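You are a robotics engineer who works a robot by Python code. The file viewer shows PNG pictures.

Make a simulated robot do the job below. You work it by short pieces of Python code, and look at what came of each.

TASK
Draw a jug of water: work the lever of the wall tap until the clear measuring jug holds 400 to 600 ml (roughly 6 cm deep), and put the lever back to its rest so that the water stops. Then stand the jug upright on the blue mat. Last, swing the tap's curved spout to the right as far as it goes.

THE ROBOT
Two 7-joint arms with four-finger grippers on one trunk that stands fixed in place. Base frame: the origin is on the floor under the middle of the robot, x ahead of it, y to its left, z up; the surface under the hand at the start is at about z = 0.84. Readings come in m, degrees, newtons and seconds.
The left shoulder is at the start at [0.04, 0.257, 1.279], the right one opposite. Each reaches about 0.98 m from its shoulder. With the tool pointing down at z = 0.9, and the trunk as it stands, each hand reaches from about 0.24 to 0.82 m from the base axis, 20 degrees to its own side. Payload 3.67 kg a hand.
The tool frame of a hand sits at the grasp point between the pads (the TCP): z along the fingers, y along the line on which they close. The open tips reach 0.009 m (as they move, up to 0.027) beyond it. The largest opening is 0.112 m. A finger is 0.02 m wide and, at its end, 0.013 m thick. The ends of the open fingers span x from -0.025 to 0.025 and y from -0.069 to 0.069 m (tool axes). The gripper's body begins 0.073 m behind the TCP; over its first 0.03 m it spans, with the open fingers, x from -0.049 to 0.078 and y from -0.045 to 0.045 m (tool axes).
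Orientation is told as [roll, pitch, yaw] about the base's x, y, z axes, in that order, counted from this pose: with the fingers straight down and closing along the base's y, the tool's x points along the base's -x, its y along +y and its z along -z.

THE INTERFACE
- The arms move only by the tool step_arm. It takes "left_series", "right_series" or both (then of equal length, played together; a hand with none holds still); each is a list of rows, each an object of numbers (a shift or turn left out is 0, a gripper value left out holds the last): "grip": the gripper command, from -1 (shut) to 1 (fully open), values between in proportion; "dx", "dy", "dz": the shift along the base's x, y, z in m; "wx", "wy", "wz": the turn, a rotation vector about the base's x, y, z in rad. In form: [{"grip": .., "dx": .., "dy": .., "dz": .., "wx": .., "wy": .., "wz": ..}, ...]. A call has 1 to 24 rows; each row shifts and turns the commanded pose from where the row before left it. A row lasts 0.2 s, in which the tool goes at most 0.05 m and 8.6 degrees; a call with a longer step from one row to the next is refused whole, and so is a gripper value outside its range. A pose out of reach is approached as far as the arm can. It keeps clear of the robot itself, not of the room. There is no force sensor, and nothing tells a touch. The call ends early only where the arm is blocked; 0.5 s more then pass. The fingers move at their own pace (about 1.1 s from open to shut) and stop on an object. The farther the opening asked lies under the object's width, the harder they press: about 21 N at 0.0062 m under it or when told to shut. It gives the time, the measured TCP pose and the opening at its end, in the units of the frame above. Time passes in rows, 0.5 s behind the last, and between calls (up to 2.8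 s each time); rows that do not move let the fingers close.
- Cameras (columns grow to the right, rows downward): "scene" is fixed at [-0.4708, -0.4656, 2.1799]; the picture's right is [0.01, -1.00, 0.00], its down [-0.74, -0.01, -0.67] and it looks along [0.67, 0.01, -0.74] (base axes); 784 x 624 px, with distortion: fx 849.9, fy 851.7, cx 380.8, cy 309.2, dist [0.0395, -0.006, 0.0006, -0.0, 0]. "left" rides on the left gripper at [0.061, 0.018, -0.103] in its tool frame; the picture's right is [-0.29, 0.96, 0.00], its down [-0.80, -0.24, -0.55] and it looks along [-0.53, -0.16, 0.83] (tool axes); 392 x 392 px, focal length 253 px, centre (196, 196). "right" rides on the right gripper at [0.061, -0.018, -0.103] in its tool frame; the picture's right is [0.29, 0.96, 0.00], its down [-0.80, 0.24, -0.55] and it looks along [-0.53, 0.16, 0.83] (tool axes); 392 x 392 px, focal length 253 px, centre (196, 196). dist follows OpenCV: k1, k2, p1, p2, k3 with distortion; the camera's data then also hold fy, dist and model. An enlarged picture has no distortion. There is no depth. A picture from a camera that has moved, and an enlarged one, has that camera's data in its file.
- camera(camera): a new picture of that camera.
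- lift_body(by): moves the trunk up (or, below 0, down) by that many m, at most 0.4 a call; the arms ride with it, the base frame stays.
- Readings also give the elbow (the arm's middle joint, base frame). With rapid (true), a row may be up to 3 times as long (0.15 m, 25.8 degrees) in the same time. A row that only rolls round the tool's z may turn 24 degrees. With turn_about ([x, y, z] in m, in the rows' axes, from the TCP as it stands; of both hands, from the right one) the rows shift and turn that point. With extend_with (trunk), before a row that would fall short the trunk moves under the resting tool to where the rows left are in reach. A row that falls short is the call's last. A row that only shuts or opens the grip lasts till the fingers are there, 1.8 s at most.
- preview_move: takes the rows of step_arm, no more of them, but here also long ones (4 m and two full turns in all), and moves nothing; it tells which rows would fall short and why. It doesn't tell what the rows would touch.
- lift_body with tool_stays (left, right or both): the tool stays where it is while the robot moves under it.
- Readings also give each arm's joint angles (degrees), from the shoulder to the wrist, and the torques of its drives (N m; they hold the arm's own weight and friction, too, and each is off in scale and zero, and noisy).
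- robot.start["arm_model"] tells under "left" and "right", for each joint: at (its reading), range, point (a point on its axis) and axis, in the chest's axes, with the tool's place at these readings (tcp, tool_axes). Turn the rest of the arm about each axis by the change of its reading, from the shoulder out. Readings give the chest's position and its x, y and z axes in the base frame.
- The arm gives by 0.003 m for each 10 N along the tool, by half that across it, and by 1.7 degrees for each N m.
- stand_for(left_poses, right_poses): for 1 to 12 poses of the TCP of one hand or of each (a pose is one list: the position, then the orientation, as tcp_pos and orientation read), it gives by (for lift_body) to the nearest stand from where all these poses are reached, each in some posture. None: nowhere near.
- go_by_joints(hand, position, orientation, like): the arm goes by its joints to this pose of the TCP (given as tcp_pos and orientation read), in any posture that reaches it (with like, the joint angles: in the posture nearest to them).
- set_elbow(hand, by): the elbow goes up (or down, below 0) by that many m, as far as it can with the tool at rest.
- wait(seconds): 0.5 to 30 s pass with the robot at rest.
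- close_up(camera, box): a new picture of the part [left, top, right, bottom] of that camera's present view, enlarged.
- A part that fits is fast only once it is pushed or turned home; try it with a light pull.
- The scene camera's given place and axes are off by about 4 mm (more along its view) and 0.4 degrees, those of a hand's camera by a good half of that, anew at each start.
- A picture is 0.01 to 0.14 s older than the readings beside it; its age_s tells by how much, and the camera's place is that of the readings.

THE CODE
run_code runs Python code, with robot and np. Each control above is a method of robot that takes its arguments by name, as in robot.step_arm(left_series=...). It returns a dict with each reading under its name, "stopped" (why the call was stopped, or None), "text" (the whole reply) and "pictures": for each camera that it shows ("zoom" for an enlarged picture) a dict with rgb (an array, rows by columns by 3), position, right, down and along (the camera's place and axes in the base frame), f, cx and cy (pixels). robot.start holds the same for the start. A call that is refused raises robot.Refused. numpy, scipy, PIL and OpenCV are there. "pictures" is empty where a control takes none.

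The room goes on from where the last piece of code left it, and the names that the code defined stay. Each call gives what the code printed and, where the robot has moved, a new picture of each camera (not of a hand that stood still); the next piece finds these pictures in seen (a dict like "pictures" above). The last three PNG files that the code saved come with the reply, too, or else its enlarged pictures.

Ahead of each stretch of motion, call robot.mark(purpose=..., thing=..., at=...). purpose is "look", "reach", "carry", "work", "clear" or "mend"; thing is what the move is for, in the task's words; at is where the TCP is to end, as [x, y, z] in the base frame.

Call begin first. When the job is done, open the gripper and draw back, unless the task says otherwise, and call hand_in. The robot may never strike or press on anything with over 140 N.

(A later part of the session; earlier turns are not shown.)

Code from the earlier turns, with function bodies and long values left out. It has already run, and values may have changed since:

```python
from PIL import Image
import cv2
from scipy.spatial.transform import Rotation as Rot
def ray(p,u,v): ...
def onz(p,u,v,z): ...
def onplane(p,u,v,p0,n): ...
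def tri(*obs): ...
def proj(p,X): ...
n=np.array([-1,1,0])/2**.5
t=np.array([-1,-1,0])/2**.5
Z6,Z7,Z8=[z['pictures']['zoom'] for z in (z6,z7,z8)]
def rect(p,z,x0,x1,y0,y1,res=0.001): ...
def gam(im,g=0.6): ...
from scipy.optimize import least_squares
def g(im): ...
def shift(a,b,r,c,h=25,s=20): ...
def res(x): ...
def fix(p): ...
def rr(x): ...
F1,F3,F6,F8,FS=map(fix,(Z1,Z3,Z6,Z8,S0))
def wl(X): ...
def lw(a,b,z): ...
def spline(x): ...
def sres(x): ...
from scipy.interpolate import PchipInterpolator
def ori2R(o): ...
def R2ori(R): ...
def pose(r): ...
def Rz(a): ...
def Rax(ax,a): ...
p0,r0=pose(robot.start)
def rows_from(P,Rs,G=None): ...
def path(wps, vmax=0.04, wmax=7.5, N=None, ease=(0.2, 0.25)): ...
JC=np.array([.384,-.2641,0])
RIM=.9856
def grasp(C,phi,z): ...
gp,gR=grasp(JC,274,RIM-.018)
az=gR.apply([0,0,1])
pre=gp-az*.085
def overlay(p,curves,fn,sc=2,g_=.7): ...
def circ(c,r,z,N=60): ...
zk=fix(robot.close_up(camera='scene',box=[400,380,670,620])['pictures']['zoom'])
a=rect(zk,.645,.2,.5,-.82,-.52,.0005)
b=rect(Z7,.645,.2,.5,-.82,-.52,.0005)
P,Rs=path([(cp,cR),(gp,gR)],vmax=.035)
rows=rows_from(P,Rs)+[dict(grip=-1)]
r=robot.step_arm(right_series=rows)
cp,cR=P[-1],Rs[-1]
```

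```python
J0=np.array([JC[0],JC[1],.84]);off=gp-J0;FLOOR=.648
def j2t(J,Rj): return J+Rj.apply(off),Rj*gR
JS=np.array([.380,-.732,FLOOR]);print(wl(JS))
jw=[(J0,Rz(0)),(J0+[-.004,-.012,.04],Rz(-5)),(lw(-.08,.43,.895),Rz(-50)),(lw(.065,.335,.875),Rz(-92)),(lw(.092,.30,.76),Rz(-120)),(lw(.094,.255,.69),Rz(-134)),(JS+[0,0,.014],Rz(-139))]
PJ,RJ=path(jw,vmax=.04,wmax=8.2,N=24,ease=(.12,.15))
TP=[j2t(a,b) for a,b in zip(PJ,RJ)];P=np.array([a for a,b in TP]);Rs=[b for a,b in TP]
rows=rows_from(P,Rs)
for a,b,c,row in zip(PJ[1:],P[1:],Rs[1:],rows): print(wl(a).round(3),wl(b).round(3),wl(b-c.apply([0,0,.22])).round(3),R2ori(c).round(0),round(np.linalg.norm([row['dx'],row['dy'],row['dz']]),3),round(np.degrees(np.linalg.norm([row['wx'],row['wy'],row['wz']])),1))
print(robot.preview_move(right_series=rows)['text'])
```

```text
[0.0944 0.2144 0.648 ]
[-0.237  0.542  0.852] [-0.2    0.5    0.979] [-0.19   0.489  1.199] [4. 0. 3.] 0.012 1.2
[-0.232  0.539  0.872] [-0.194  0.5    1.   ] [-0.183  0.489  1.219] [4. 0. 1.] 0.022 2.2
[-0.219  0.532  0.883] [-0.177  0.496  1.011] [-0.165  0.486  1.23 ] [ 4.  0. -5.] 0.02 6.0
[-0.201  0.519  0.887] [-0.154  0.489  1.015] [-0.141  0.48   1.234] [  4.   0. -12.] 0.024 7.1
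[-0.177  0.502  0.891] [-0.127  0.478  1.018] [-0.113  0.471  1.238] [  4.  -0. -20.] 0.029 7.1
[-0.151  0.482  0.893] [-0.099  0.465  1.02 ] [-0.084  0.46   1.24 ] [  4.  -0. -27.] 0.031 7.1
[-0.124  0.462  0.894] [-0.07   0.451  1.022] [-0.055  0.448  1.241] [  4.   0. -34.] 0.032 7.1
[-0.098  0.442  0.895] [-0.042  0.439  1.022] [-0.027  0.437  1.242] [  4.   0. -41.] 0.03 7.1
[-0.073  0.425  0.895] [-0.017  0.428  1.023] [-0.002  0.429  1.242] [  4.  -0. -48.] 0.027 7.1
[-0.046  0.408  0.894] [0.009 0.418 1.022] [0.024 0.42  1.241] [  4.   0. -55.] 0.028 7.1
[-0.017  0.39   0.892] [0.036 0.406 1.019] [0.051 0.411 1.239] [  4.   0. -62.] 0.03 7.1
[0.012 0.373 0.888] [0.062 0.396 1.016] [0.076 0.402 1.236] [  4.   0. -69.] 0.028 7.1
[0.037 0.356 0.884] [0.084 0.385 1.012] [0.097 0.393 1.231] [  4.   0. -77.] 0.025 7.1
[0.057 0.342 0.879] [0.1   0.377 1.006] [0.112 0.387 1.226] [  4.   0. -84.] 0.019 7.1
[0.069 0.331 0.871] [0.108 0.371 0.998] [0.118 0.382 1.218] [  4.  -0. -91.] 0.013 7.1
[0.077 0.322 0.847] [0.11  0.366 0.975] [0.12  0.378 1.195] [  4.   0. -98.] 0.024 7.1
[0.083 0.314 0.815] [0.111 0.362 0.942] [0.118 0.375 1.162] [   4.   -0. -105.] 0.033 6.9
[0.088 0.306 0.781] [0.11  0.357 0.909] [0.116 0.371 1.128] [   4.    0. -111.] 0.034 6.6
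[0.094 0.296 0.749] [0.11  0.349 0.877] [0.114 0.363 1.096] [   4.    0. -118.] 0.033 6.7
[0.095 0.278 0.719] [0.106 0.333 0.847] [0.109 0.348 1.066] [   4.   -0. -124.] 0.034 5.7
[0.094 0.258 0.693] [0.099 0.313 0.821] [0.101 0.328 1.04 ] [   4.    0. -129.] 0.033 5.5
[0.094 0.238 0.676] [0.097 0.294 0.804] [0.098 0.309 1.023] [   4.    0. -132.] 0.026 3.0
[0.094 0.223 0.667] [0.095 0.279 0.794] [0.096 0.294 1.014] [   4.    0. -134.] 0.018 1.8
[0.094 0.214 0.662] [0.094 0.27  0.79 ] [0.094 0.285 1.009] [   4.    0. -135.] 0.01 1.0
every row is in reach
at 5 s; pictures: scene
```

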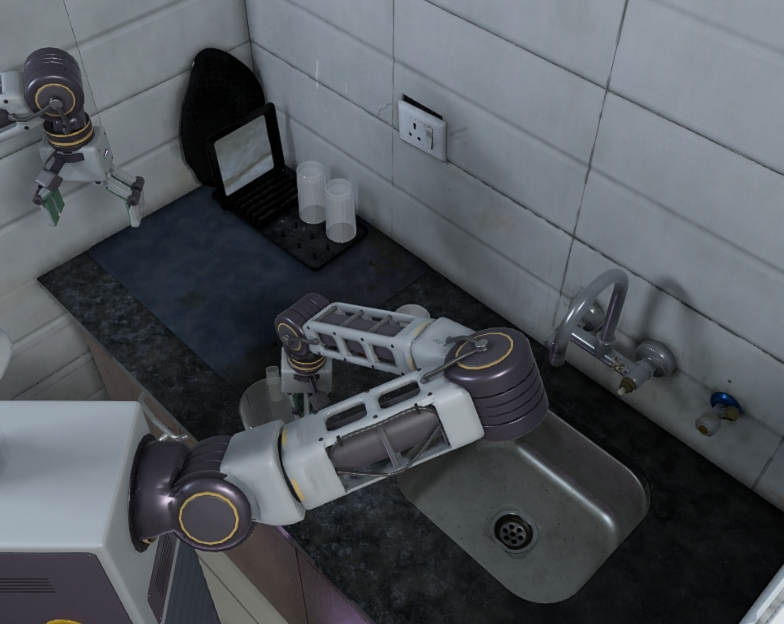

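```python
robot.mark(purpose='carry',thing='clear measuring jug',at=j2t(JS,Rz(-139))[0].tolist())
r=robot.step_arm(right_series=rows);print(r['text'])
cp,cR=P[-1],Rs[-1]
```

```text
time: 10.7
left_tcp_pos: [0.5071, -0.0123, 1.3106]
left_orientation: [0.0, 0.0, 0.1]
left_opening: 0.1121
left_joint angles: [112.3, 19.4, -82.0, 86.8, -69.2, 105.8, -108.1]
left_joint torques: [21.47, 2.49, 9.94, -5.26, -0.06, 0.15, 0.05]
left_elbow: [0.3543, 0.3458, 1.4155]
right_tcp_pos: [0.3407, -0.6915, 0.7905]
right_orientation: [3.7, 0.1, -134.8]
right_opening: 0.009
right_joint angles: [-15.2, 101.2, -37.0, 90.8, -77.5, 35.4, -51.5]
right_joint torques: [9.99, 23.22, 9.28, -1.51, -0.21, -0.08, 0.09]
right_elbow: [0.0786, -0.6039, 1.3185]
right joints allow a turn about the tool's z of: [310.0, -120.0]
trunk travel left (down, up): [-0.4, 0.114]
chest position: [0.0038, -0.0038, 1.2788]
chest axes: [[1.0, 0.0, -0.0039], [0.0, 1.0, 0.0027], [0.0039, -0.0027, 1.0]]
at 11 s; pictures: scene, right
```

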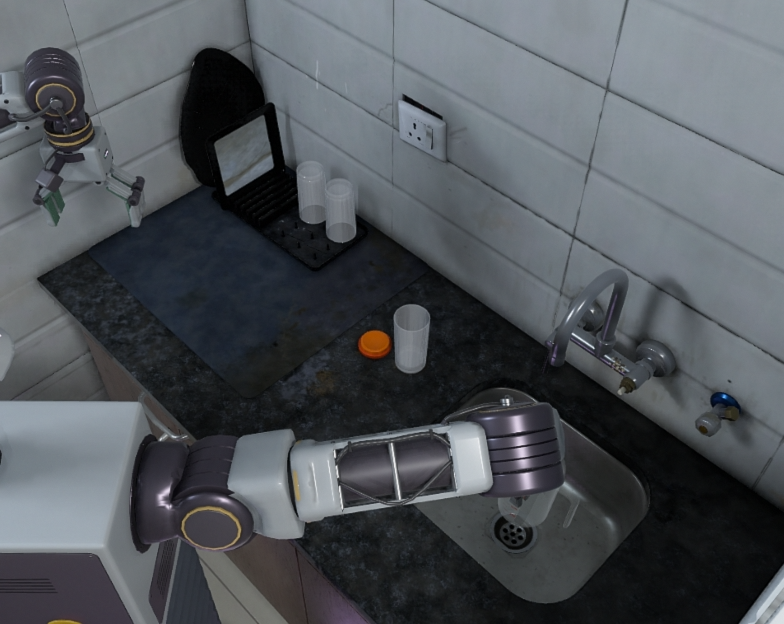

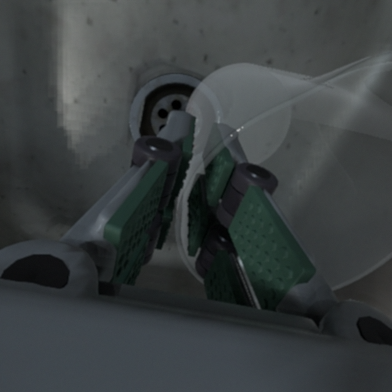

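```python
R2=seen['right']
for z in (.64,.645,.65,.655):
    a=rect(zk,z,.2,.5,-.86,-.56);b=rect(R2,z,.2,.5,-.86,-.56);c=rect(Z7,z,.2,.5,-.86,-.56)
    print(z,[shift(g(a),g(b),r_,c_,h=18,s=10) for r_,c_ in [(160,100),(185,125),(130,80)]],[shift(g(c),g(b),r_,c_,h=18,s=10) for r_,c_ in [(160,100),(130,80)]])
overlay(R2,[(circ(JS,.06,RIM-.84+FLOOR+.014),(255,0,0)),(circ(JS,.05,FLOOR+.014),(0,255,0)),(circ([.328,-.710],.045,FLOOR),(255,255,0))],'o.png')
```

```text
0.64 [(np.int64(10), np.int64(-6), 0.98), (np.int64(4), np.int64(-7), 0.74), (np.int64(6), np.int64(-10), 0.16)] [(np.int64(7), np.int64(-8), 0.97), (np.int64(10), np.int64(10), 0.28)]
0.645 [(np.int64(7), np.int64(-6), 0.97), (np.int64(1), np.int64(-7), 0.75), (np.int64(10), np.int64(10), 0.23)] [(np.int64(5), np.int64(-7), 0.98), (np.int64(10), np.int64(10), 0.34)]
0.65 [(np.int64(4), np.int64(-6), 0.97), (np.int64(-3), np.int64(-7), 0.73), (np.int64(9), np.int64(10), 0.25)] [(np.int64(4), np.int64(-6), 0.98), (np.int64(10), np.int64(10), 0.29)]
0.655 [(np.int64(1), np.int64(-6), 0.96), (np.int64(-7), np.int64(-7), 0.71), (np.int64(0), np.int64(-9), 0.28)] [(np.int64(3), np.int64(-5), 0.97), (np.int64(3), np.int64(-10), 0.24)]
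at 11 s; pictures: o.png
```

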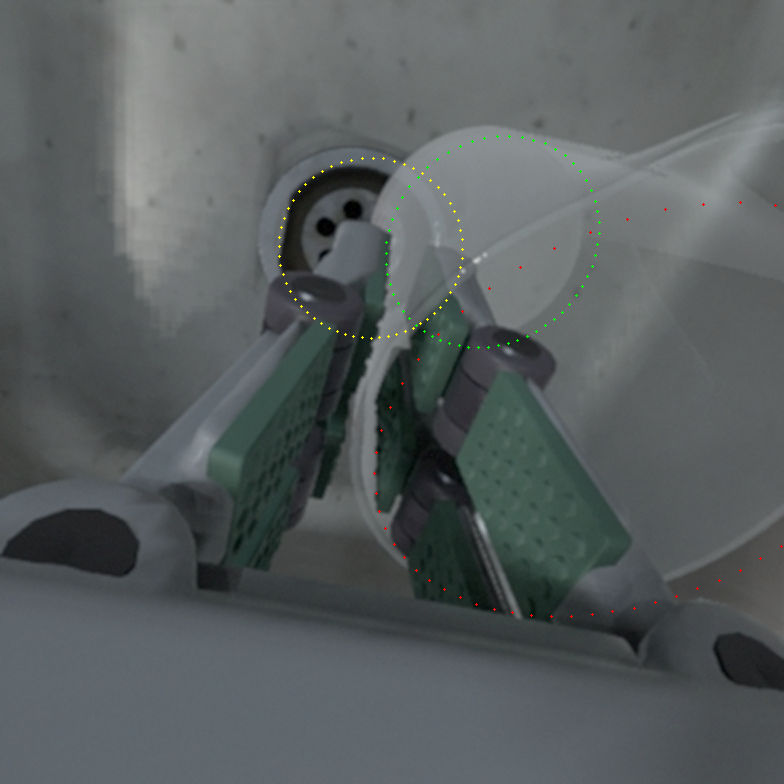

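```python
r=robot.step_arm(right_series=[dict(dz=-.007),dict(dz=-.004),dict(dz=-.002),dict(),dict(grip=-.25)]);print(r['text'])
cp=cp+[0,0,-.013];RELEASE=(cp.copy(),cR)
AM=robot.start['arm_model']['right']
def fk(q,r_=None):
    r_=r_ or r
    Rm=np.eye(3);tv=np.zeros(3);pts=[]
    for i in range(7):
        p_=np.array(AM['point'][i]);Ri=Rax(AM['axis'][i],q[i]-AM['at'][i]).as_matrix()
        pts.append(Rm@p_+tv);tv=Rm@(p_-Ri@p_)+tv;Rm=Rm@Ri
    C=np.array(r_['chest axes']).T;c=np.array(r_['chest position'])
    return C@(Rm@np.array(AM['tcp'])+tv)+c,Rot.from_matrix(C@Rm@np.array(AM['tool_axes']).T),np.array([C@p_+c for p_ in pts])
a,b,c=fk(r['right_joint angles']);print(a,R2ori(b),c[3])
LO,HI=np.array(AM['range']).T
def ik(p,R,q0,ez=None):
    def f(q):
        a,b,c=fk(q);o=np.r_[(a-p)*100,(b*R.inv()).as_rotvec()*30,(q-q0)*1e-4]
        return o if ez is None else np.r_[o,(c[3][2]-ez)*5]
    s=least_squares(f,np.clip(q0,LO+1,HI-1),bounds=(LO,HI));return s.x,np.abs(s.fun[:6]).max()
def lever_R(psi,th):
    h=-n*np.cos(np.radians(psi))+t*np.sin(np.radians(psi));a=h*np.cos(np.radians(th))+np.array([0,0,-np.sin(np.radians(th))])
    x=h*np.sin(np.radians(th))+np.array([0,0,np.cos(np.radians(th))])
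    return Rot.from_matrix(np.stack([x,np.cross(a,x),a],1))
LR=lever_R(25,20);LP=lw(.0205,.125,.95);print(R2ori(LR))
im=FS['rgb'].copy()
q=np.array(r['right_joint angles'])
for ez,col in zip((1.38,1.3,1.2,1.1,1.0),[(255,0,0),(0,255,0),(0,0,255),(255,255,0),(255,0,255)]):
    q,e=ik(LP,LR,q,ez);a,b,c=fk(q);print(ez,q.round(0),round(e,3),wl(c[3]),wl(c[5]))
    uv=proj(FS,np.array([c[1],c[3],c[5],a])).astype(int);cv2.polylines(im,[uv],False,col,2)
for u,v in proj(FS,np.r_[circ(JS,.05,.65),circ(JS,.06,.795)]):cv2.circle(im,(int(u),int(v)),1,(255,255,255),-1)
Image.fromarray(im).save('o.png')
```

```text
time: 12.3
left_tcp_pos: [0.5071, -0.0118, 1.3105]
left_orientation: [0.0, 0.0, 0.1]
left_opening: 0.1121
left_joint angles: [112.3, 19.4, -82.0, 86.8, -69.2, 105.8, -108.2]
left_joint torques: [21.4, 1.83, 10.21, -4.25, 0.05, 0.18, -0.05]
left_elbow: [0.3543, 0.3458, 1.4155]
right_tcp_pos: [0.3392, -0.6924, 0.7778]
right_orientation: [4.0, 0.0, -134.7]
right_opening: 0.0415
right_joint angles: [-15.9, 99.3, -36.0, 89.9, -79.9, 35.3, -50.6]
right_joint torques: [9.26, 22.79, 8.82, -1.29, -0.2, 0.03, -0.04]
right_elbow: [0.076, -0.6067, 1.309]
right joints allow a turn about the tool's z of: [300.0, -120.0]
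trunk travel left (down, up): [-0.4, 0.114]
chest position: [0.0036, -0.0033, 1.2788]
chest axes: [[1.0, 0.0, -0.0037], [0.0, 1.0, 0.0023], [0.0037, -0.0023, 1.0]]
[ 0.3354 -0.6896  0.7816] [   4.3717    0.0615 -134.7763] [ 0.0746 -0.6075  1.3089]
[  0.  70. 110.]
1.38 [-55. 129.  -7.  98.  30. -65. -27.] 0.0 [0.054 0.457 1.38 ] [-0.0674  0.3136  1.0258]
1.3 [-60. 104.  17.  98.  15. -74. -49.] 0.0 [0.1711 0.4829 1.3   ] [-0.0674  0.3137  1.0258]
1.2 [-66. 101.  26.  98.  12. -74. -52.] 0.013 [0.1833 0.4894 1.2849] [-0.0672  0.3137  1.026 ]
1.1 [-66. 100.  26.  98.  12. -74. -52.] 0.029 [0.1838 0.4897 1.2847] [-0.067   0.3139  1.0261]
1.0 [-66. 100.  26.  98.  12. -74. -52.] 0.045 [0.1843 0.49   1.2845] [-0.0668  0.314   1.0263]
at 12 s; pictures: scene, right, o.png
```

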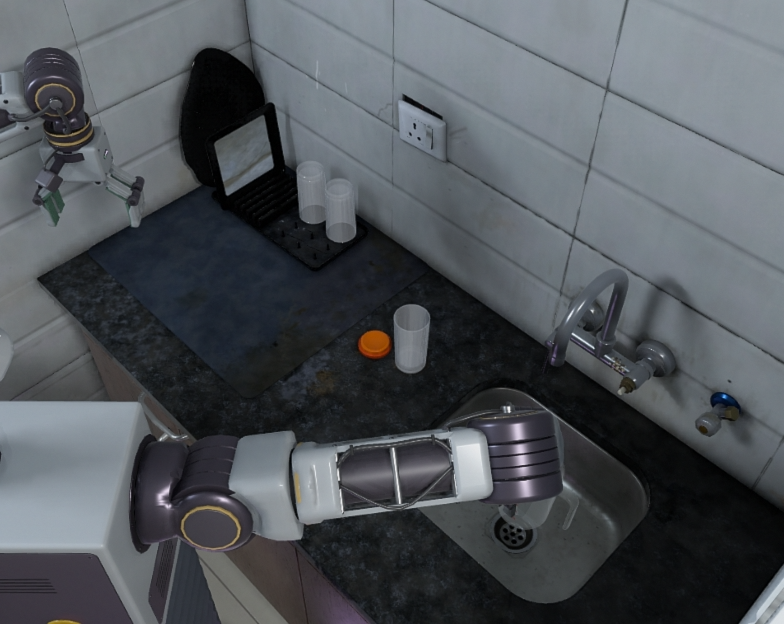

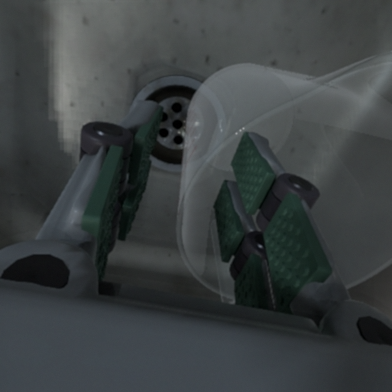

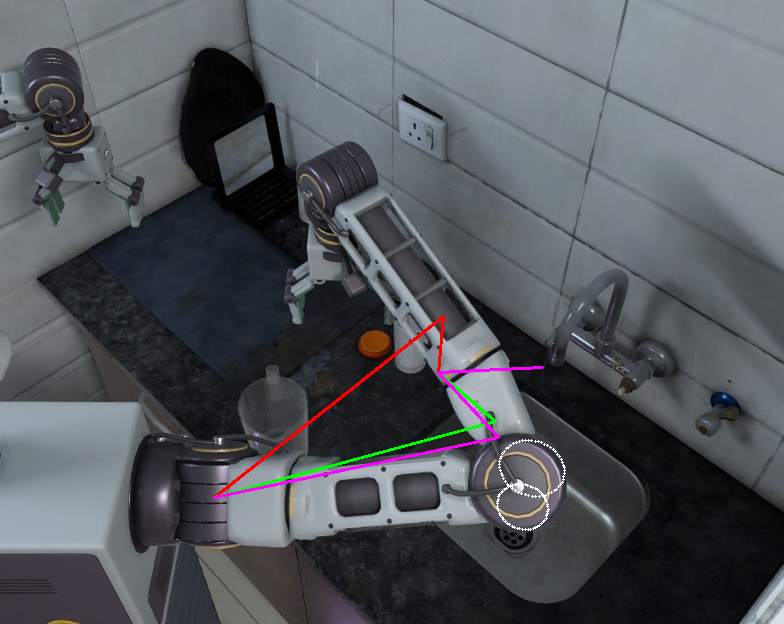

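```python
SPT=spline([.0945,.061,0,1.159,.079,.011]);SPT=SPT[(SPT[:,2]>1.11)|(np.arange(len(SPT))<100)]
def hand_pts(p,R,op=.04):
    L=[[x,y*(op/2+.013),z] for x in(-.025,.025) for y in(-1,1) for z in(.027,0)]+[[x,y*(op/2+.03),-.03] for x in(-.028,.028) for y in(-1,1)]
    L+=[[x,y,z] for x in(-.049,0,.05) for y in(-.05,0,.05) for z in(-.073,-.1,-.14)]+[[.085,y,z] for y in(-.04,0) for z in(-.09,-.13)]
    L+=[[.06*np.cos(a),.06*np.sin(a),z] for a in np.arange(0,6.28,.785) for z in(-.2,-.25)]
    return p+R.apply(L)
def clear(p,R,op=.04):
    H=hand_pts(p,R,op);Wc=np.array([wl(h) for h in H])
    sp_=np.linalg.norm(H[:,None]-SPT[None],axis=2).min()-.012
    gl=np.hypot(np.maximum(np.hypot(H[:,0]-.587,H[:,1]+.495)-.037,0),np.maximum(H[:,2]-.98,0)).min()
    ins=np.minimum(np.minimum(Wc[:,0]+.088,.305-Wc[:,0]),np.minimum(Wc[:,1]-.093,.446-Wc[:,1]))
    ct=np.hypot(np.maximum(ins,0),np.maximum(H[:,2]-.84,0)).min()
    st=np.hypot(Wc[:,0]-.094,Wc[:,1]-.22)[H[:,2]<1.12].min() if (H[:,2]<1.12).any() else 1
    return dict(spout=round(sp_,3),glass=round(gl,3),counter=round(ct,3),low=round(H[:,2].min(),3),stream=round(st,3))
q0=np.array(r['right_joint angles']);p_,R_,_=fk(q0);dP=cp-p_
LA=LR.apply([0,0,1]);LG=lw(.0205,.112,.948);PRE=LG-LA*.085
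q1,e1=ik(cp-cR.apply([0,0,.062])-dP,cR,q0,1.335)
q2,e2=ik(PRE-dP,LR,np.array([-55,125,-5,98,25,-67,-30.]),1.36);print(q1,q2,e1,e2)
qm=(q1+q2)/2;a,b,c=fk(qm);qm,em=ik(a+n*.02+[0,0,.02],b,qm,c[3][2]);print(qm,em)
fq=PchipInterpolator([0,.5,1],[q1,qm,q2])
wps=[(cp,cR)]+[(fk(fq(s_))[0]+dP,fk(fq(s_))[1]) for s_ in np.linspace(0,1,9)]
P,Rs=path(wps,vmax=.04,wmax=8,ease=(.1,.15));print(len(P)-1)
for a,b in zip(P,Rs):print(wl(a).round(3),wl(a-b.apply([0,0,.22])).round(3),clear(a,b))
rows=rows_from(P,Rs)
print(robot.preview_move(right_series=rows)['text'])
```

```text
[ 19.9939 103.5128 -63.6657  96.7189 -82.4522  43.3759 -49.9345] [-42.8074 113.5831  -1.6424 111.395   21.9451 -81.0693 -40.6543] 4.2415473688883765e-06 9.727508798462736e-07
[  6.4138 107.9225 -45.9685 109.3784 -18.7185 -18.2097 -60.3944] 2.702634505080681e-06
22
[0.094 0.27  0.777] [0.094 0.285 0.996] {'spout': np.float64(0.068), 'glass': np.float64(0.196), 'counter': np.float64(0.1), 'low': np.float64(0.747), 'stream': np.float64(0.004)}
[0.095 0.271 0.792] [0.095 0.286 1.012] {'spout': np.float64(0.053), 'glass': np.float64(0.197), 'counter': np.float64(0.106), 'low': np.float64(0.763), 'stream': np.float64(0.005)}
[0.096 0.273 0.822] [0.096 0.288 1.041] {'spout': np.float64(0.025), 'glass': np.float64(0.197), 'counter': np.float64(0.12), 'low': np.float64(0.793), 'stream': np.float64(0.007)}
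[0.085 0.275 0.845] [0.101 0.294 1.064] {'spout': np.float64(0.012), 'glass': np.float64(0.194), 'counter': np.float64(0.121), 'low': np.float64(0.814), 'stream': np.float64(0.012)}
[0.049 0.275 0.852] [0.09  0.3   1.066] {'spout': np.float64(0.015), 'glass': np.float64(0.17), 'counter': np.float64(0.105), 'low': np.float64(0.817), 'stream': np.float64(0.014)}
[0.01  0.273 0.857] [0.074 0.304 1.065] {'spout': np.float64(0.019), 'glass': np.float64(0.143), 'counter': np.float64(0.063), 'low': np.float64(0.82), 'stream': np.float64(0.02)}
[-0.022  0.267  0.869] [0.064 0.309 1.067] {'spout': np.float64(0.027), 'glass': np.float64(0.124), 'counter': np.float64(0.029), 'low': np.float64(0.83), 'stream': np.float64(0.031)}
[-0.05   0.259  0.886] [0.053 0.315 1.072] {'spout': np.float64(0.036), 'glass': np.float64(0.097), 'counter': np.float64(0.031), 'low': np.float64(0.846), 'stream': np.float64(0.042)}
[-0.07   0.246  0.904] [0.047 0.317 1.076] {'spout': np.float64(0.042), 'glass': np.float64(0.071), 'counter': np.float64(0.025), 'low': np.float64(0.863), 'stream': np.float64(0.049)}
[-0.084  0.23   0.922] [0.038 0.32  1.081] {'spout': np.float64(0.05), 'glass': np.float64(0.051), 'counter': np.float64(0.04), 'low': np.float64(0.88), 'stream': np.float64(0.056)}
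[-0.096  0.216  0.94 ] [0.029 0.325 1.085] {'spout': np.float64(0.059), 'glass': np.float64(0.039), 'counter': np.float64(0.059), 'low': np.float64(0.899), 'stream': np.float64(0.063)}
[-0.1    0.2    0.957] [0.018 0.329 1.091] {'spout': np.float64(0.064), 'glass': np.float64(0.041), 'counter': np.float64(0.076), 'low': np.float64(0.916), 'stream': np.float64(0.071)}
[-0.097  0.181  0.973] [0.012 0.328 1.096] {'spout': np.float64(0.064), 'glass': np.float64(0.058), 'counter': np.float64(0.093), 'low': np.float64(0.933), 'stream': np.float64(0.073)}
[-0.089  0.167  0.986] [0.005 0.33  1.1  ] {'spout': np.float64(0.069), 'glass': np.float64(0.072), 'counter': np.float64(0.108), 'low': np.float64(0.948), 'stream': np.float64(0.076)}
[-0.078  0.152  0.998] [-0.002  0.33   1.104] {'spout': np.float64(0.074), 'glass': np.float64(0.082), 'counter': np.float64(0.12), 'low': np.float64(0.96), 'stream': np.float64(0.078)}
[-0.067  0.142  1.003] [-0.013  0.331  1.103] {'spout': np.float64(0.079), 'glass': np.float64(0.089), 'counter': np.float64(0.126), 'low': np.float64(0.966), 'stream': np.float64(0.08)}
[-0.054  0.137  1.006] [-0.023  0.333  1.101] {'spout': np.float64(0.076), 'glass': np.float64(0.097), 'counter': np.float64(0.129), 'low': np.float64(0.969), 'stream': np.float64(0.08)}
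[-0.043  0.138  1.006] [-0.037  0.338  1.097] {'spout': np.float64(0.078), 'glass': np.float64(0.095), 'counter': np.float64(0.131), 'low': np.float64(0.971), 'stream': np.float64(0.082)}
[-0.033  0.144  1.001] [-0.053  0.345  1.089] {'spout': np.float64(0.077), 'glass': np.float64(0.093), 'counter': np.float64(0.129), 'low': np.float64(0.967), 'stream': np.float64(0.084)}
[-0.023  0.153  0.994] [-0.069  0.351  1.078] {'spout': np.float64(0.078), 'glass': np.float64(0.088), 'counter': np.float64(0.126), 'low': np.float64(0.96), 'stream': np.float64(0.078)}
[-0.017  0.166  0.987] [-0.083  0.36   1.067] {'spout': np.float64(0.083), 'glass': np.float64(0.084), 'counter': np.float64(0.122), 'low': np.float64(0.953), 'stream': np.float64(0.073)}
[-0.015  0.178  0.981] [-0.095  0.368  1.057] {'spout': np.float64(0.092), 'glass': np.float64(0.081), 'counter': np.float64(0.119), 'low': np.float64(0.948), 'stream': np.float64(0.07)}
[-0.013  0.184  0.977] [-0.101  0.372  1.052] {'spout': np.float64(0.097), 'glass': np.float64(0.079), 'counter': np.float64(0.116), 'low': np.float64(0.944), 'stream': np.float64(0.07)}
every row is in reach
at 12 s; pictures: scene
```

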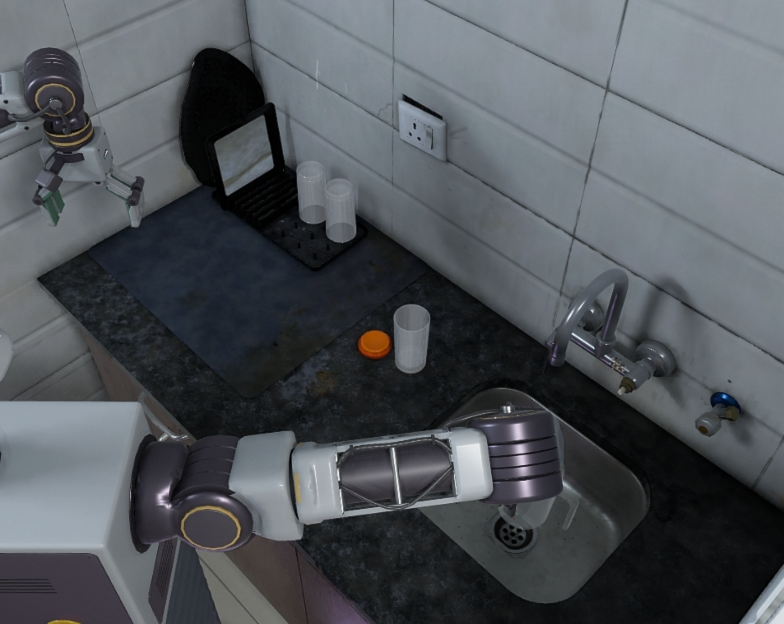

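```python
Wp=PchipInterpolator([0,.15,.4,.65,1],[lw(.094,.298,1.052),lw(.088,.335,1.072),lw(.06,.365,1.085),lw(.01,.372,1.085),PRE-LA*.22])
ss=np.linspace(0,1,13);q=q1.copy();wps=[(cp,cR)]
for s_ in ss:
    R_=fk(fq(s_))[1];wps.append((Wp(s_)+R_.apply([0,0,.22]),R_))
P,Rs=path(wps,vmax=.04,wmax=8.3,ease=(.1,.12));print(len(P)-1)
for a,b in zip(P,Rs):print(wl(a).round(3),wl(a-b.apply([0,0,.22])).round(3),{k:float(v) for k,v in clear(a,b).items()})
rows=rows_from(P,Rs)
AX=lw(.0205,.112,1.004)
def lever_pose(a): Q=Rax(n,a); return AX+Q.apply(LG-AX),Q*LR
print(wl(lever_pose(30)[0]))
for sg in(1,-1):
    ex=[(PRE,LR),lever_pose(0),lever_pose(sg*30),lever_pose(sg*60)]
    print(sg,robot.preview_move(right_series=rows+rows_from([e[0] for e in ex],[e[1] for e in ex]))['text'])
    print([{k:float(v) for k,v in clear(*lever_pose(sg*a),.012).items()} for a in(30,60,90)])
```

```text
21
[0.094 0.27  0.777] [0.094 0.285 0.996] {'spout': 0.068, 'glass': 0.196, 'counter': 0.1, 'low': 0.747, 'stream': 0.004}
[0.097 0.273 0.792] [0.097 0.289 1.011] {'spout': 0.054, 'glass': 0.199, 'counter': 0.107, 'low': 0.763, 'stream': 0.008}
[0.097 0.279 0.821] [0.097 0.295 1.041] {'spout': 0.028, 'glass': 0.2, 'counter': 0.115, 'low': 0.792, 'stream': 0.014}
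[0.08  0.288 0.841] [0.099 0.307 1.06 ] {'spout': 0.024, 'glass': 0.193, 'counter': 0.107, 'low': 0.81, 'stream': 0.026}
[0.045 0.296 0.851] [0.093 0.32  1.064] {'spout': 0.035, 'glass': 0.175, 'counter': 0.1, 'low': 0.816, 'stream': 0.033}
[0.016 0.297 0.865] [0.089 0.331 1.07 ] {'spout': 0.048, 'glass': 0.161, 'counter': 0.068, 'low': 0.827, 'stream': 0.043}
[-0.009  0.293  0.881] [0.085 0.339 1.074] {'spout': 0.058, 'glass': 0.147, 'counter': 0.045, 'low': 0.841, 'stream': 0.049}
[-0.032  0.285  0.898] [0.078 0.346 1.078] {'spout': 0.065, 'glass': 0.122, 'counter': 0.047, 'low': 0.857, 'stream': 0.058}
[-0.047  0.272  0.915] [0.073 0.351 1.082] {'spout': 0.067, 'glass': 0.1, 'counter': 0.047, 'low': 0.874, 'stream': 0.061}
[-0.058  0.26   0.931] [0.067 0.358 1.084] {'spout': 0.073, 'glass': 0.082, 'counter': 0.052, 'low': 0.89, 'stream': 0.067}
[-0.062  0.247  0.945] [0.06  0.365 1.085] {'spout': 0.081, 'glass': 0.072, 'counter': 0.065, 'low': 0.904, 'stream': 0.07}
[-0.062  0.232  0.957] [0.053 0.369 1.085] {'spout': 0.079, 'glass': 0.071, 'counter': 0.077, 'low': 0.917, 'stream': 0.071}
[-0.059  0.216  0.968] [0.043 0.371 1.085] {'spout': 0.074, 'glass': 0.078, 'counter': 0.088, 'low': 0.928, 'stream': 0.069}
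[-0.054  0.2    0.977] [0.031 0.371 1.085] {'spout': 0.071, 'glass': 0.091, 'counter': 0.098, 'low': 0.938, 'stream': 0.068}
[-0.046  0.188  0.984] [0.018 0.372 1.086] {'spout': 0.07, 'glass': 0.1, 'counter': 0.107, 'low': 0.946, 'stream': 0.067}
[-0.038  0.179  0.988] [0.004 0.372 1.085] {'spout': 0.069, 'glass': 0.107, 'counter': 0.113, 'low': 0.951, 'stream': 0.069}
[-0.029  0.174  0.99 ] [-0.012  0.373  1.082] {'spout': 0.067, 'glass': 0.11, 'counter': 0.117, 'low': 0.954, 'stream': 0.069}
[-0.021  0.173  0.988] [-0.03   0.373  1.078] {'spout': 0.07, 'glass': 0.112, 'counter': 0.119, 'low': 0.953, 'stream': 0.066}
[-0.016  0.174  0.985] [-0.051  0.374  1.071] {'spout': 0.075, 'glass': 0.105, 'counter': 0.119, 'low': 0.951, 'stream': 0.066}
[-0.012  0.178  0.981] [-0.073  0.373  1.063] {'spout': 0.082, 'glass': 0.095, 'counter': 0.118, 'low': 0.948, 'stream': 0.065}
[-0.012  0.182  0.978] [-0.091  0.372  1.056] {'spout': 0.091, 'glass': 0.086, 'counter': 0.117, 'low': 0.945, 'stream': 0.067}
[-0.013  0.184  0.977] [-0.101  0.372  1.052] {'spout': 0.097, 'glass': 0.079, 'counter': 0.116, 'low': 0.944, 'stream': 0.07}
[0.0485 0.112  0.9555]
1 every row is in reach
[{'spout': 0.041, 'glass': 0.074, 'counter': 0.076, 'low': 0.897, 'stream': 0.029}, {'spout': 0.025, 'glass': 0.091, 'counter': 0.046, 'low': 0.874, 'stream': 0.01}, {'spout': 0.027, 'glass': 0.133, 'counter': 0.051, 'low': 0.85, 'stream': 0.01}]
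-1 every row is in reach
[{'spout': 0.07, 'glass': 0.088, 'counter': 0.076, 'low': 0.915, 'stream': 0.053}, {'spout': 0.044, 'glass': 0.125, 'counter': 0.099, 'low': 0.939, 'stream': 0.041}, {'spout': 0.027, 'glass': 0.129, 'counter': 0.132, 'low': 0.972, 'stream': 0.024}]
at 12 s; pictures: scene
```

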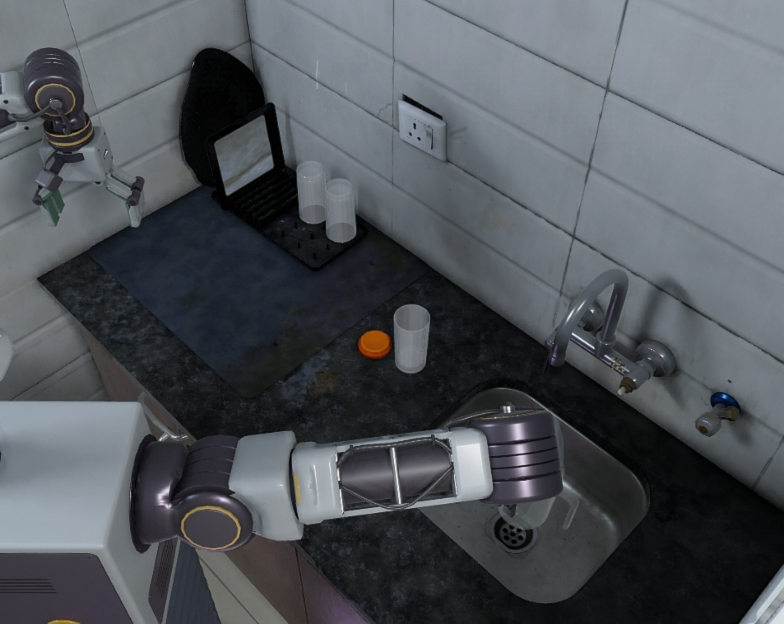

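```python
for psi,th in[(25,20),(30,25),(30,30),(35,25),(35,30)]:
    LR_=lever_R(psi,th);o=[]
    for a in(-60,-30,0,30,45,60):
        Q=Rax(n,a);c=clear(AX+Q.apply(LG-AX),Q*LR_,.012);o.append((a,float(c['stream']),float(c['spout']),float(c['glass']),float(c['counter'])))
    print(psi,th,o,clear(LG-LR_.apply([0,0,.085]),LR_)['glass'])
```

```text
25 20 [(-60, 0.041, 0.044, 0.125, 0.099), (-30, 0.053, 0.07, 0.088, 0.076), (0, 0.062, 0.065, 0.08, 0.075), (30, 0.029, 0.041, 0.074, 0.076), (45, 0.016, 0.031, 0.077, 0.057), (60, 0.01, 0.025, 0.091, 0.046)] 0.079
30 25 [(-60, 0.037, 0.038, 0.131, 0.1), (-30, 0.055, 0.07, 0.095, 0.076), (0, 0.068, 0.067, 0.072, 0.074), (30, 0.04, 0.041, 0.047, 0.075), (45, 0.026, 0.03, 0.049, 0.059), (60, 0.015, 0.024, 0.063, 0.037)] 0.062
30 30 [(-60, 0.026, 0.02, 0.138, 0.101), (-30, 0.049, 0.061, 0.107, 0.077), (0, 0.068, 0.069, 0.078, 0.073), (30, 0.044, 0.042, 0.038, 0.08), (45, 0.031, 0.03, 0.037, 0.075), (60, 0.021, 0.023, 0.048, 0.045)] 0.07
35 25 [(-60, 0.042, 0.039, 0.131, 0.1), (-30, 0.061, 0.074, 0.093, 0.077), (0, 0.072, 0.067, 0.057, 0.074), (30, 0.047, 0.042, 0.029, 0.069), (45, 0.032, 0.032, 0.035, 0.048), (60, 0.019, 0.026, 0.053, 0.021)] 0.044
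35 30 [(-60, 0.031, 0.022, 0.137, 0.102), (-30, 0.057, 0.064, 0.105, 0.077), (0, 0.073, 0.069, 0.065, 0.073), (30, 0.051, 0.042, 0.022, 0.079), (45, 0.037, 0.031, 0.026, 0.066), (60, 0.026, 0.025, 0.039, 0.032)] 0.056
at 12 s; pictures: none, as the robot has not moved
```

```python
LR=lever_R(29,24);LA=LR.apply([0,0,1]);PRE=LG-LA*.08
q2,e2=ik(PRE-dP,LR,q2,1.36);qm=(q1+q2)/2;fq=PchipInterpolator([0,.5,1],[q1,qm,q2])
Wp=PchipInterpolator([0,.15,.4,.65,1],[lw(.094,.298,1.056),lw(.088,.335,1.075),lw(.06,.365,1.088),lw(.005,.368,1.09),PRE-LA*.22])
wps=[(cp,cR)]
for s_ in ss:
    R_=fk(fq(s_))[1];wps.append((Wp(s_)+R_.apply([0,0,.22]),R_))
wps[-1]=(PRE,LR)
P,Rs=path(wps,vmax=.04,wmax=8.2,ease=(.1,.12));print(len(P)-1)
cl=[clear(a,b) for a,b in zip(P,Rs)];print({k:min(c[k] for c in cl) for k in cl[0]})
rows=rows_from(P,Rs)
pv=robot.preview_move(right_series=rows)['text'];print(pv)
if 'every row' in pv and min(c['spout'] for c in cl)>.018 and min(c['glass'] for c in cl)>.04:
    robot.mark(purpose='reach',thing='lever of the wall tap',at=LG.tolist())
    r=robot.step_arm(right_series=rows);print(r['text']);cp,cR=P[-1],Rs[-1]
```

```text
21
{'spout': np.float64(0.023), 'glass': np.float64(0.064), 'counter': np.float64(0.051), 'low': np.float64(0.747), 'stream': np.float64(0.004)}
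every row is in reach
time: 17.0
left_tcp_pos: [0.5071, -0.012, 1.3105]
left_orientation: [0.0, 0.0, 0.1]
left_opening: 0.1121
left_joint angles: [112.3, 19.4, -82.0, 86.8, -69.2, 105.8, -108.1]
left_joint torques: [22.23, 2.24, 10.27, -4.94, -0.08, 0.05, 0.08]
left_elbow: [0.3543, 0.3458, 1.4155]
right_tcp_pos: [0.4851, -0.6798, 0.982]
right_orientation: [0.5, 65.5, 106.5]
right_opening: 0.0415
right_joint angles: [12.4, 84.7, -37.9, 109.0, 11.5, -88.0, -66.7]
right_joint torques: [12.45, 19.1, 12.05, 3.06, -1.71, -0.64, 0.08]
right_elbow: [0.0774, -0.605, 1.2332]
right joints allow a turn about the tool's z of: [320.0, -100.0]
trunk travel left (down, up): [-0.4, 0.114]
chest position: [0.0069, -0.0018, 1.2778]
chest axes: [[1.0, 0.0, -0.0041], [0.0, 1.0, 0.0022], [0.0041, -0.0022, 1.0]]
at 17 s; pictures: scene, right
```

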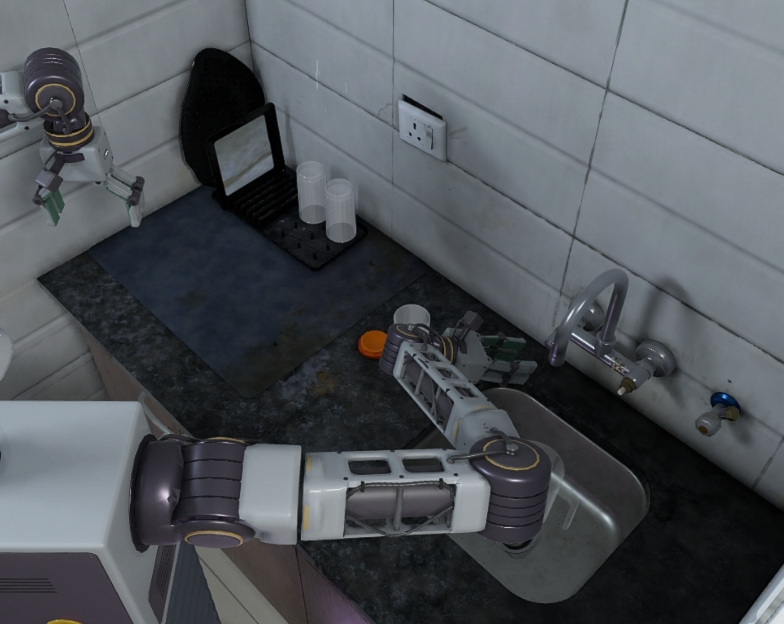

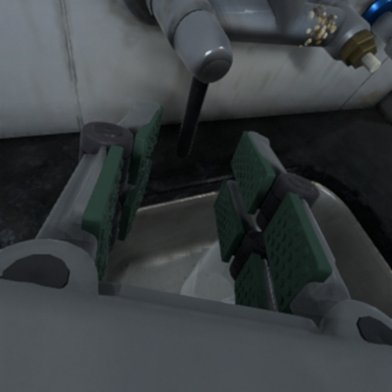

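```python
zl=robot.close_up(camera='right',box=[130,0,300,170])['pictures']['zoom'];R3=seen['right']
Image.fromarray(cv2.resize(gam(zl['rgb'],.6),None,fx=2,fy=2,interpolation=cv2.INTER_CUBIC)).save('o.png')
zt=fix(robot.close_up(camera='scene',box=[520,315,590,385])['pictures']['zoom'])
Image.fromarray(gam(zt['rgb'],.55)).save('o2.png')
```

```text
at 17 s; pictures: o.png, o2.png
```

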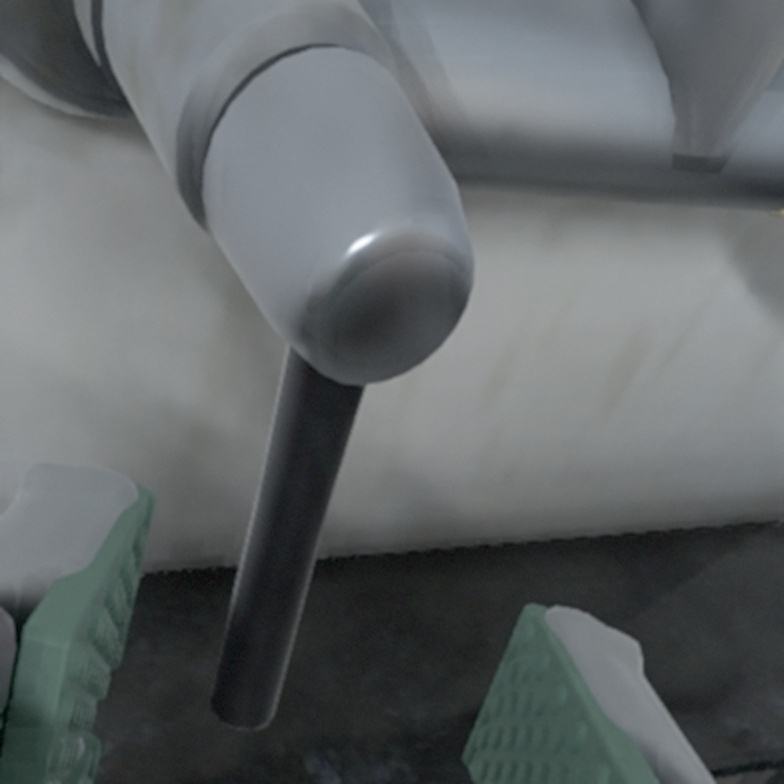

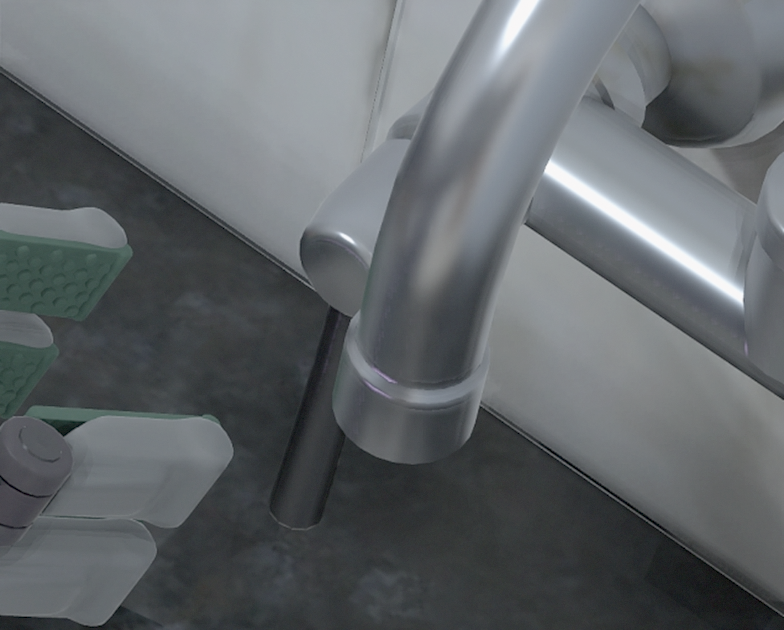

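```python
pm,Rm=pose(r);print(wl(pm),wl(cp))
for nm,o in dict(cap=((zl,196,156),(zt,335,277)),end=((zl,121.5,356),(zt,296,515)),spindle=((R3,373.5,64),(F1,331,449)),fL=((zl,76.5,247.5),(zt,131,250)),fR=((zl,265,303),(zt,215,418))).items():
    X,e=tri(*o);print(nm,wl(X),e,'tool',Rm.inv().apply(X-pm))
def plane_of(p,a,b):
    o,d1=ray(p,*a);_,d2=ray(p,*b);m=np.cross(d1,d2);return o,m/np.linalg.norm(m)
o1,m1=plane_of(zl,(162,190),(122,350));o2,m2=plane_of(zt,(338,370),(297,510))
d=np.cross(m1,m2);d/=np.linalg.norm(d);print('rod dir',d@t,d@n,d[2])
for z in(.925,.95,.99):
    X=np.linalg.solve(np.array([m1,m2,[0,0,1]]),[m1@o1,m2@o2,z]);print(wl(X))
print('wall foot',wl(onz(R3,10,138,.84)),wl(onz(R3,340,110,.84)))
print('rod dia',(361-284)/2/zl['f']*((lw(.02,.11,.985)-zl['position'])@zl['along']))
```

```text
[-0.0168  0.177   0.982 ] [-0.0149  0.1759  0.9805]
cap [0.0174 0.1125 0.9985] [0.0002, 0.0002] tool [ 0.0453 -0.0013  0.0596]
end [0.0179 0.1087 0.9165] [0.0016, 0.0016] tool [-0.0278 -0.0029  0.0969]
spindle [0.1674 0.1092 1.0006] [0.0001, 0.0001] tool [0.0781 0.1284 0.1277]
fL [-0.019   0.1305  0.9894] [0.0012, 0.0012] tool [ 0.0232 -0.0244  0.033 ]
fR [0.0204 0.1536 0.991 ] [0.0013, 0.0013] tool [0.0241 0.0212 0.0314]
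rod dir -0.007492480246342373 -0.10177826961933722 0.9947788933089864
[0.0183 0.1077 0.925 ]
[0.0181 0.1051 0.95  ]
[0.0178 0.101  0.99  ]
wall foot [-0.1215  0.0043  0.84  ] [0.3947 0.0052 0.84  ]
rod dia 0.010519324162757464
at 17 s; pictures: none, as the robot has not moved
```

```python
robot.mark(purpose='look',thing='water level in the jug',at=pm.tolist())
r=robot.set_elbow(hand='right',by=.12);print(r['text'])
```

```text
time: 22.2
left_tcp_pos: [0.5071, -0.0121, 1.3104]
left_orientation: [0.0, 0.0, 0.1]
left_opening: 0.1121
left_joint angles: [112.4, 19.3, -81.9, 86.6, -69.1, 105.9, -108.1]
left_joint torques: [21.43, 2.03, 11.14, -5.6, -0.2, 0.0, 0.06]
left_elbow: [0.353, 0.343, 1.4133]
right_tcp_pos: [0.485, -0.6799, 0.9818]
right_orientation: [0.5, 65.5, 106.5]
right_opening: 0.0415
right_joint angles: [38.5, 86.5, -65.3, 109.2, 13.3, -87.5, -64.6]
right_joint torques: [12.69, 15.21, 12.44, 2.7, -1.57, -0.54, 0.04]
right_elbow: [0.0791, -0.6065, 1.2468]
right hand out of reach, approached as far as the arm can: row 1
trunk travel left (down, up): [-0.399, 0.115]
chest position: [0.0047, -0.0021, 1.2773]
chest axes: [[1.0, 0.0, -0.0041], [0.0, 1.0, 0.0021], [0.0041, -0.0021, 1.0]]
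at 22 s; pictures: scene
```

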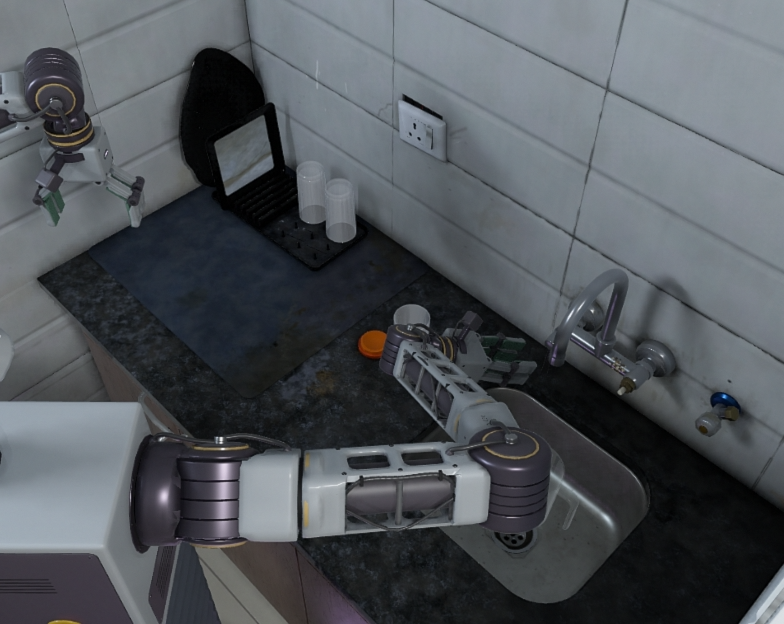

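```python
q=np.array(r['right_joint angles']);pm,Rm=pose(r);dP=pm-fk(q)[0];print(dP)
AX=lw(.0178,.107,1.000);LG=lw(.0178,.107,.942)-LA*.010
def ikj(p,R,q0,j,val):
    def f(q):
        a,b,c=fk(q);return np.r_[(a-p)*100,(b*R.inv()).as_rotvec()*30,(q[j]-val)*.05]
    s=least_squares(f,np.clip(q0,LO+1,HI-1),bounds=(LO,HI));return s.x,np.abs(s.fun[:6]).max()
print('jug px',proj(FS,[[.376,-.727,.65],[.376,-.727,.71],[.376,-.727,.795]]),'now',proj(FS,fk(q)[2][3]))
for a in(0,30,-30):
  p_,R_=lever_pose(a);qq=q.copy()
  for j1 in(40,20,60,80,100,120,130):
    qq,e=ikj(p_-dP,R_,qq,0,j1);c=fk(qq)[2];print(a,qq.round(0),round(e,3),c[3].round(3),proj(FS,c[3]).round(0))
  qq=q2.copy()
  for j1 in(-30,-45,-60):
    qq,e=ikj(p_-dP,R_,qq,0,j1);c=fk(qq)[2];print(' B',a,qq.round(0),round(e,3),c[3].round(3),proj(FS,c[3]).round(0))
```

```text
[ 0.0049 -0.0027 -0.004 ]
jug px [[520.4284 508.1268]
 [524.049  492.7291]
 [529.5288 469.4638]] now [[502.3147 481.7342]]
0 [ 40.  83. -68.  95.  12. -77. -65.] 0.0 [ 0.097 -0.601  1.229] [[497. 479.]]
0 [ 20.  81. -46.  95.   9. -78. -68.] 0.0 [ 0.088 -0.6    1.212] [[495. 492.]]
0 [ 60.  83. -90.  95.  13. -77. -63.] 0.0 [ 0.104 -0.601  1.241] [[497. 469.]]
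0 [  80.   83. -112.   95.   15.  -76.  -61.] 0.0 [ 0.111 -0.601  1.253] [[497. 459.]]
0 [ 100.   81. -135.   95.   18.  -76.  -58.] 0.0 [ 0.122 -0.6    1.269] [[497. 444.]]
0 [ 110.   79. -147.   96.   20.  -75.  -56.] 0.043 [ 0.131 -0.597  1.283] [[496. 433.]]
0 [ 110.   79. -147.   96.   20.  -75.  -56.] 0.087 [ 0.13  -0.598  1.283] [[496. 433.]]
 B 0 [-53. 122.   0.  96.  33. -66. -38.] 0.141 [ 0.206 -0.556  1.364] [[463. 344.]]
 B 0 [-53. 122.   0.  96.  33. -66. -37.] 0.051 [ 0.209 -0.554  1.364] [[462. 342.]]
 B 0 [-60. 106.  19.  95.  23. -73. -51.] 0.0 [ 0.15  -0.591  1.306] [[491. 409.]]
30 [ 40.  77. -73.  89.  -2. -90. -84.] 0.0 [ 0.116 -0.592  1.201] [[487. 477.]]
30 [ 20.  75. -49.  89.  -8. -90. -89.] 0.0 [ 0.1   -0.589  1.175] [[483. 498.]]
30 [ 60.  78. -97.  89.   2. -90. -80.] 0.0 [ 0.13  -0.593  1.221] [[488. 459.]]
30 [  80.   76. -120.   89.    7.  -90.  -76.] 0.0 [ 0.147 -0.591  1.243] [[487. 439.]]
30 [ 100.   71. -147.   89.   15.  -88.  -69.] 0.0 [ 0.176 -0.582  1.275] [[480. 406.]]
30 [ 100.   71. -147.   89.   15.  -88.  -69.] 0.084 [ 0.175 -0.582  1.275] [[481. 407.]]
30 [ 101.   71. -147.   90.   15.  -88.  -69.] 0.126 [ 0.175 -0.583  1.276] [[481. 407.]]
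 B 30 [-66. 131.   0.  90.  37. -79. -50.] 0.199 [ 0.266 -0.52   1.343] [[433. 319.]]
 B 30 [-66. 131.   0.  90.  37. -79. -50.] 0.193 [ 0.266 -0.52   1.343] [[432. 319.]]
 B 30 [-66. 131.   0.  90.  37. -79. -50.] 0.193 [ 0.266 -0.52   1.343] [[432. 319.]]
-30 [ 40.  90. -67. 100.  22. -59. -46.] 0.0 [ 0.068 -0.608  1.265] [[507. 484.]]
-30 [ 20.  90. -47. 100.  22. -59. -46.] 0.0 [ 0.068 -0.608  1.266] [[507. 484.]]
-30 [ 60.  90. -86. 100.  22. -59. -46.] 0.0 [ 0.067 -0.608  1.265] [[507. 485.]]
-30 [  80.   90. -106.  100.   22.  -59.  -46.] 0.0 [ 0.067 -0.608  1.264] [[507. 485.]]
-30 [ 100.   90. -126.  100.   22.  -59.  -46.] 0.0 [ 0.066 -0.608  1.263] [[507. 486.]]
-30 [ 120.   91. -146.  100.   22.  -59.  -47.] 0.0 [ 0.066 -0.608  1.262] [[507. 487.]]
-30 [ 121.   91. -147.  100.   22.  -59.  -47.] 0.045 [ 0.065 -0.608  1.261] [[507. 488.]]
 B -30 [-30. 104.  -6. 100.  26. -54. -33.] 0.0 [ 0.108 -0.599  1.331] [[502. 426.]]
 B -30 [-45. 138. -19. 100.  30. -39.   6.] 0.0 [ 0.242 -0.499  1.436] [[419. 283.]]
 B -30 [-50. 147. -23. 100.  28. -34.  18.] 0.049 [ 0.278 -0.459  1.442] [[386. 258.]]
at 22 s; pictures: none, as the robot has not moved
```

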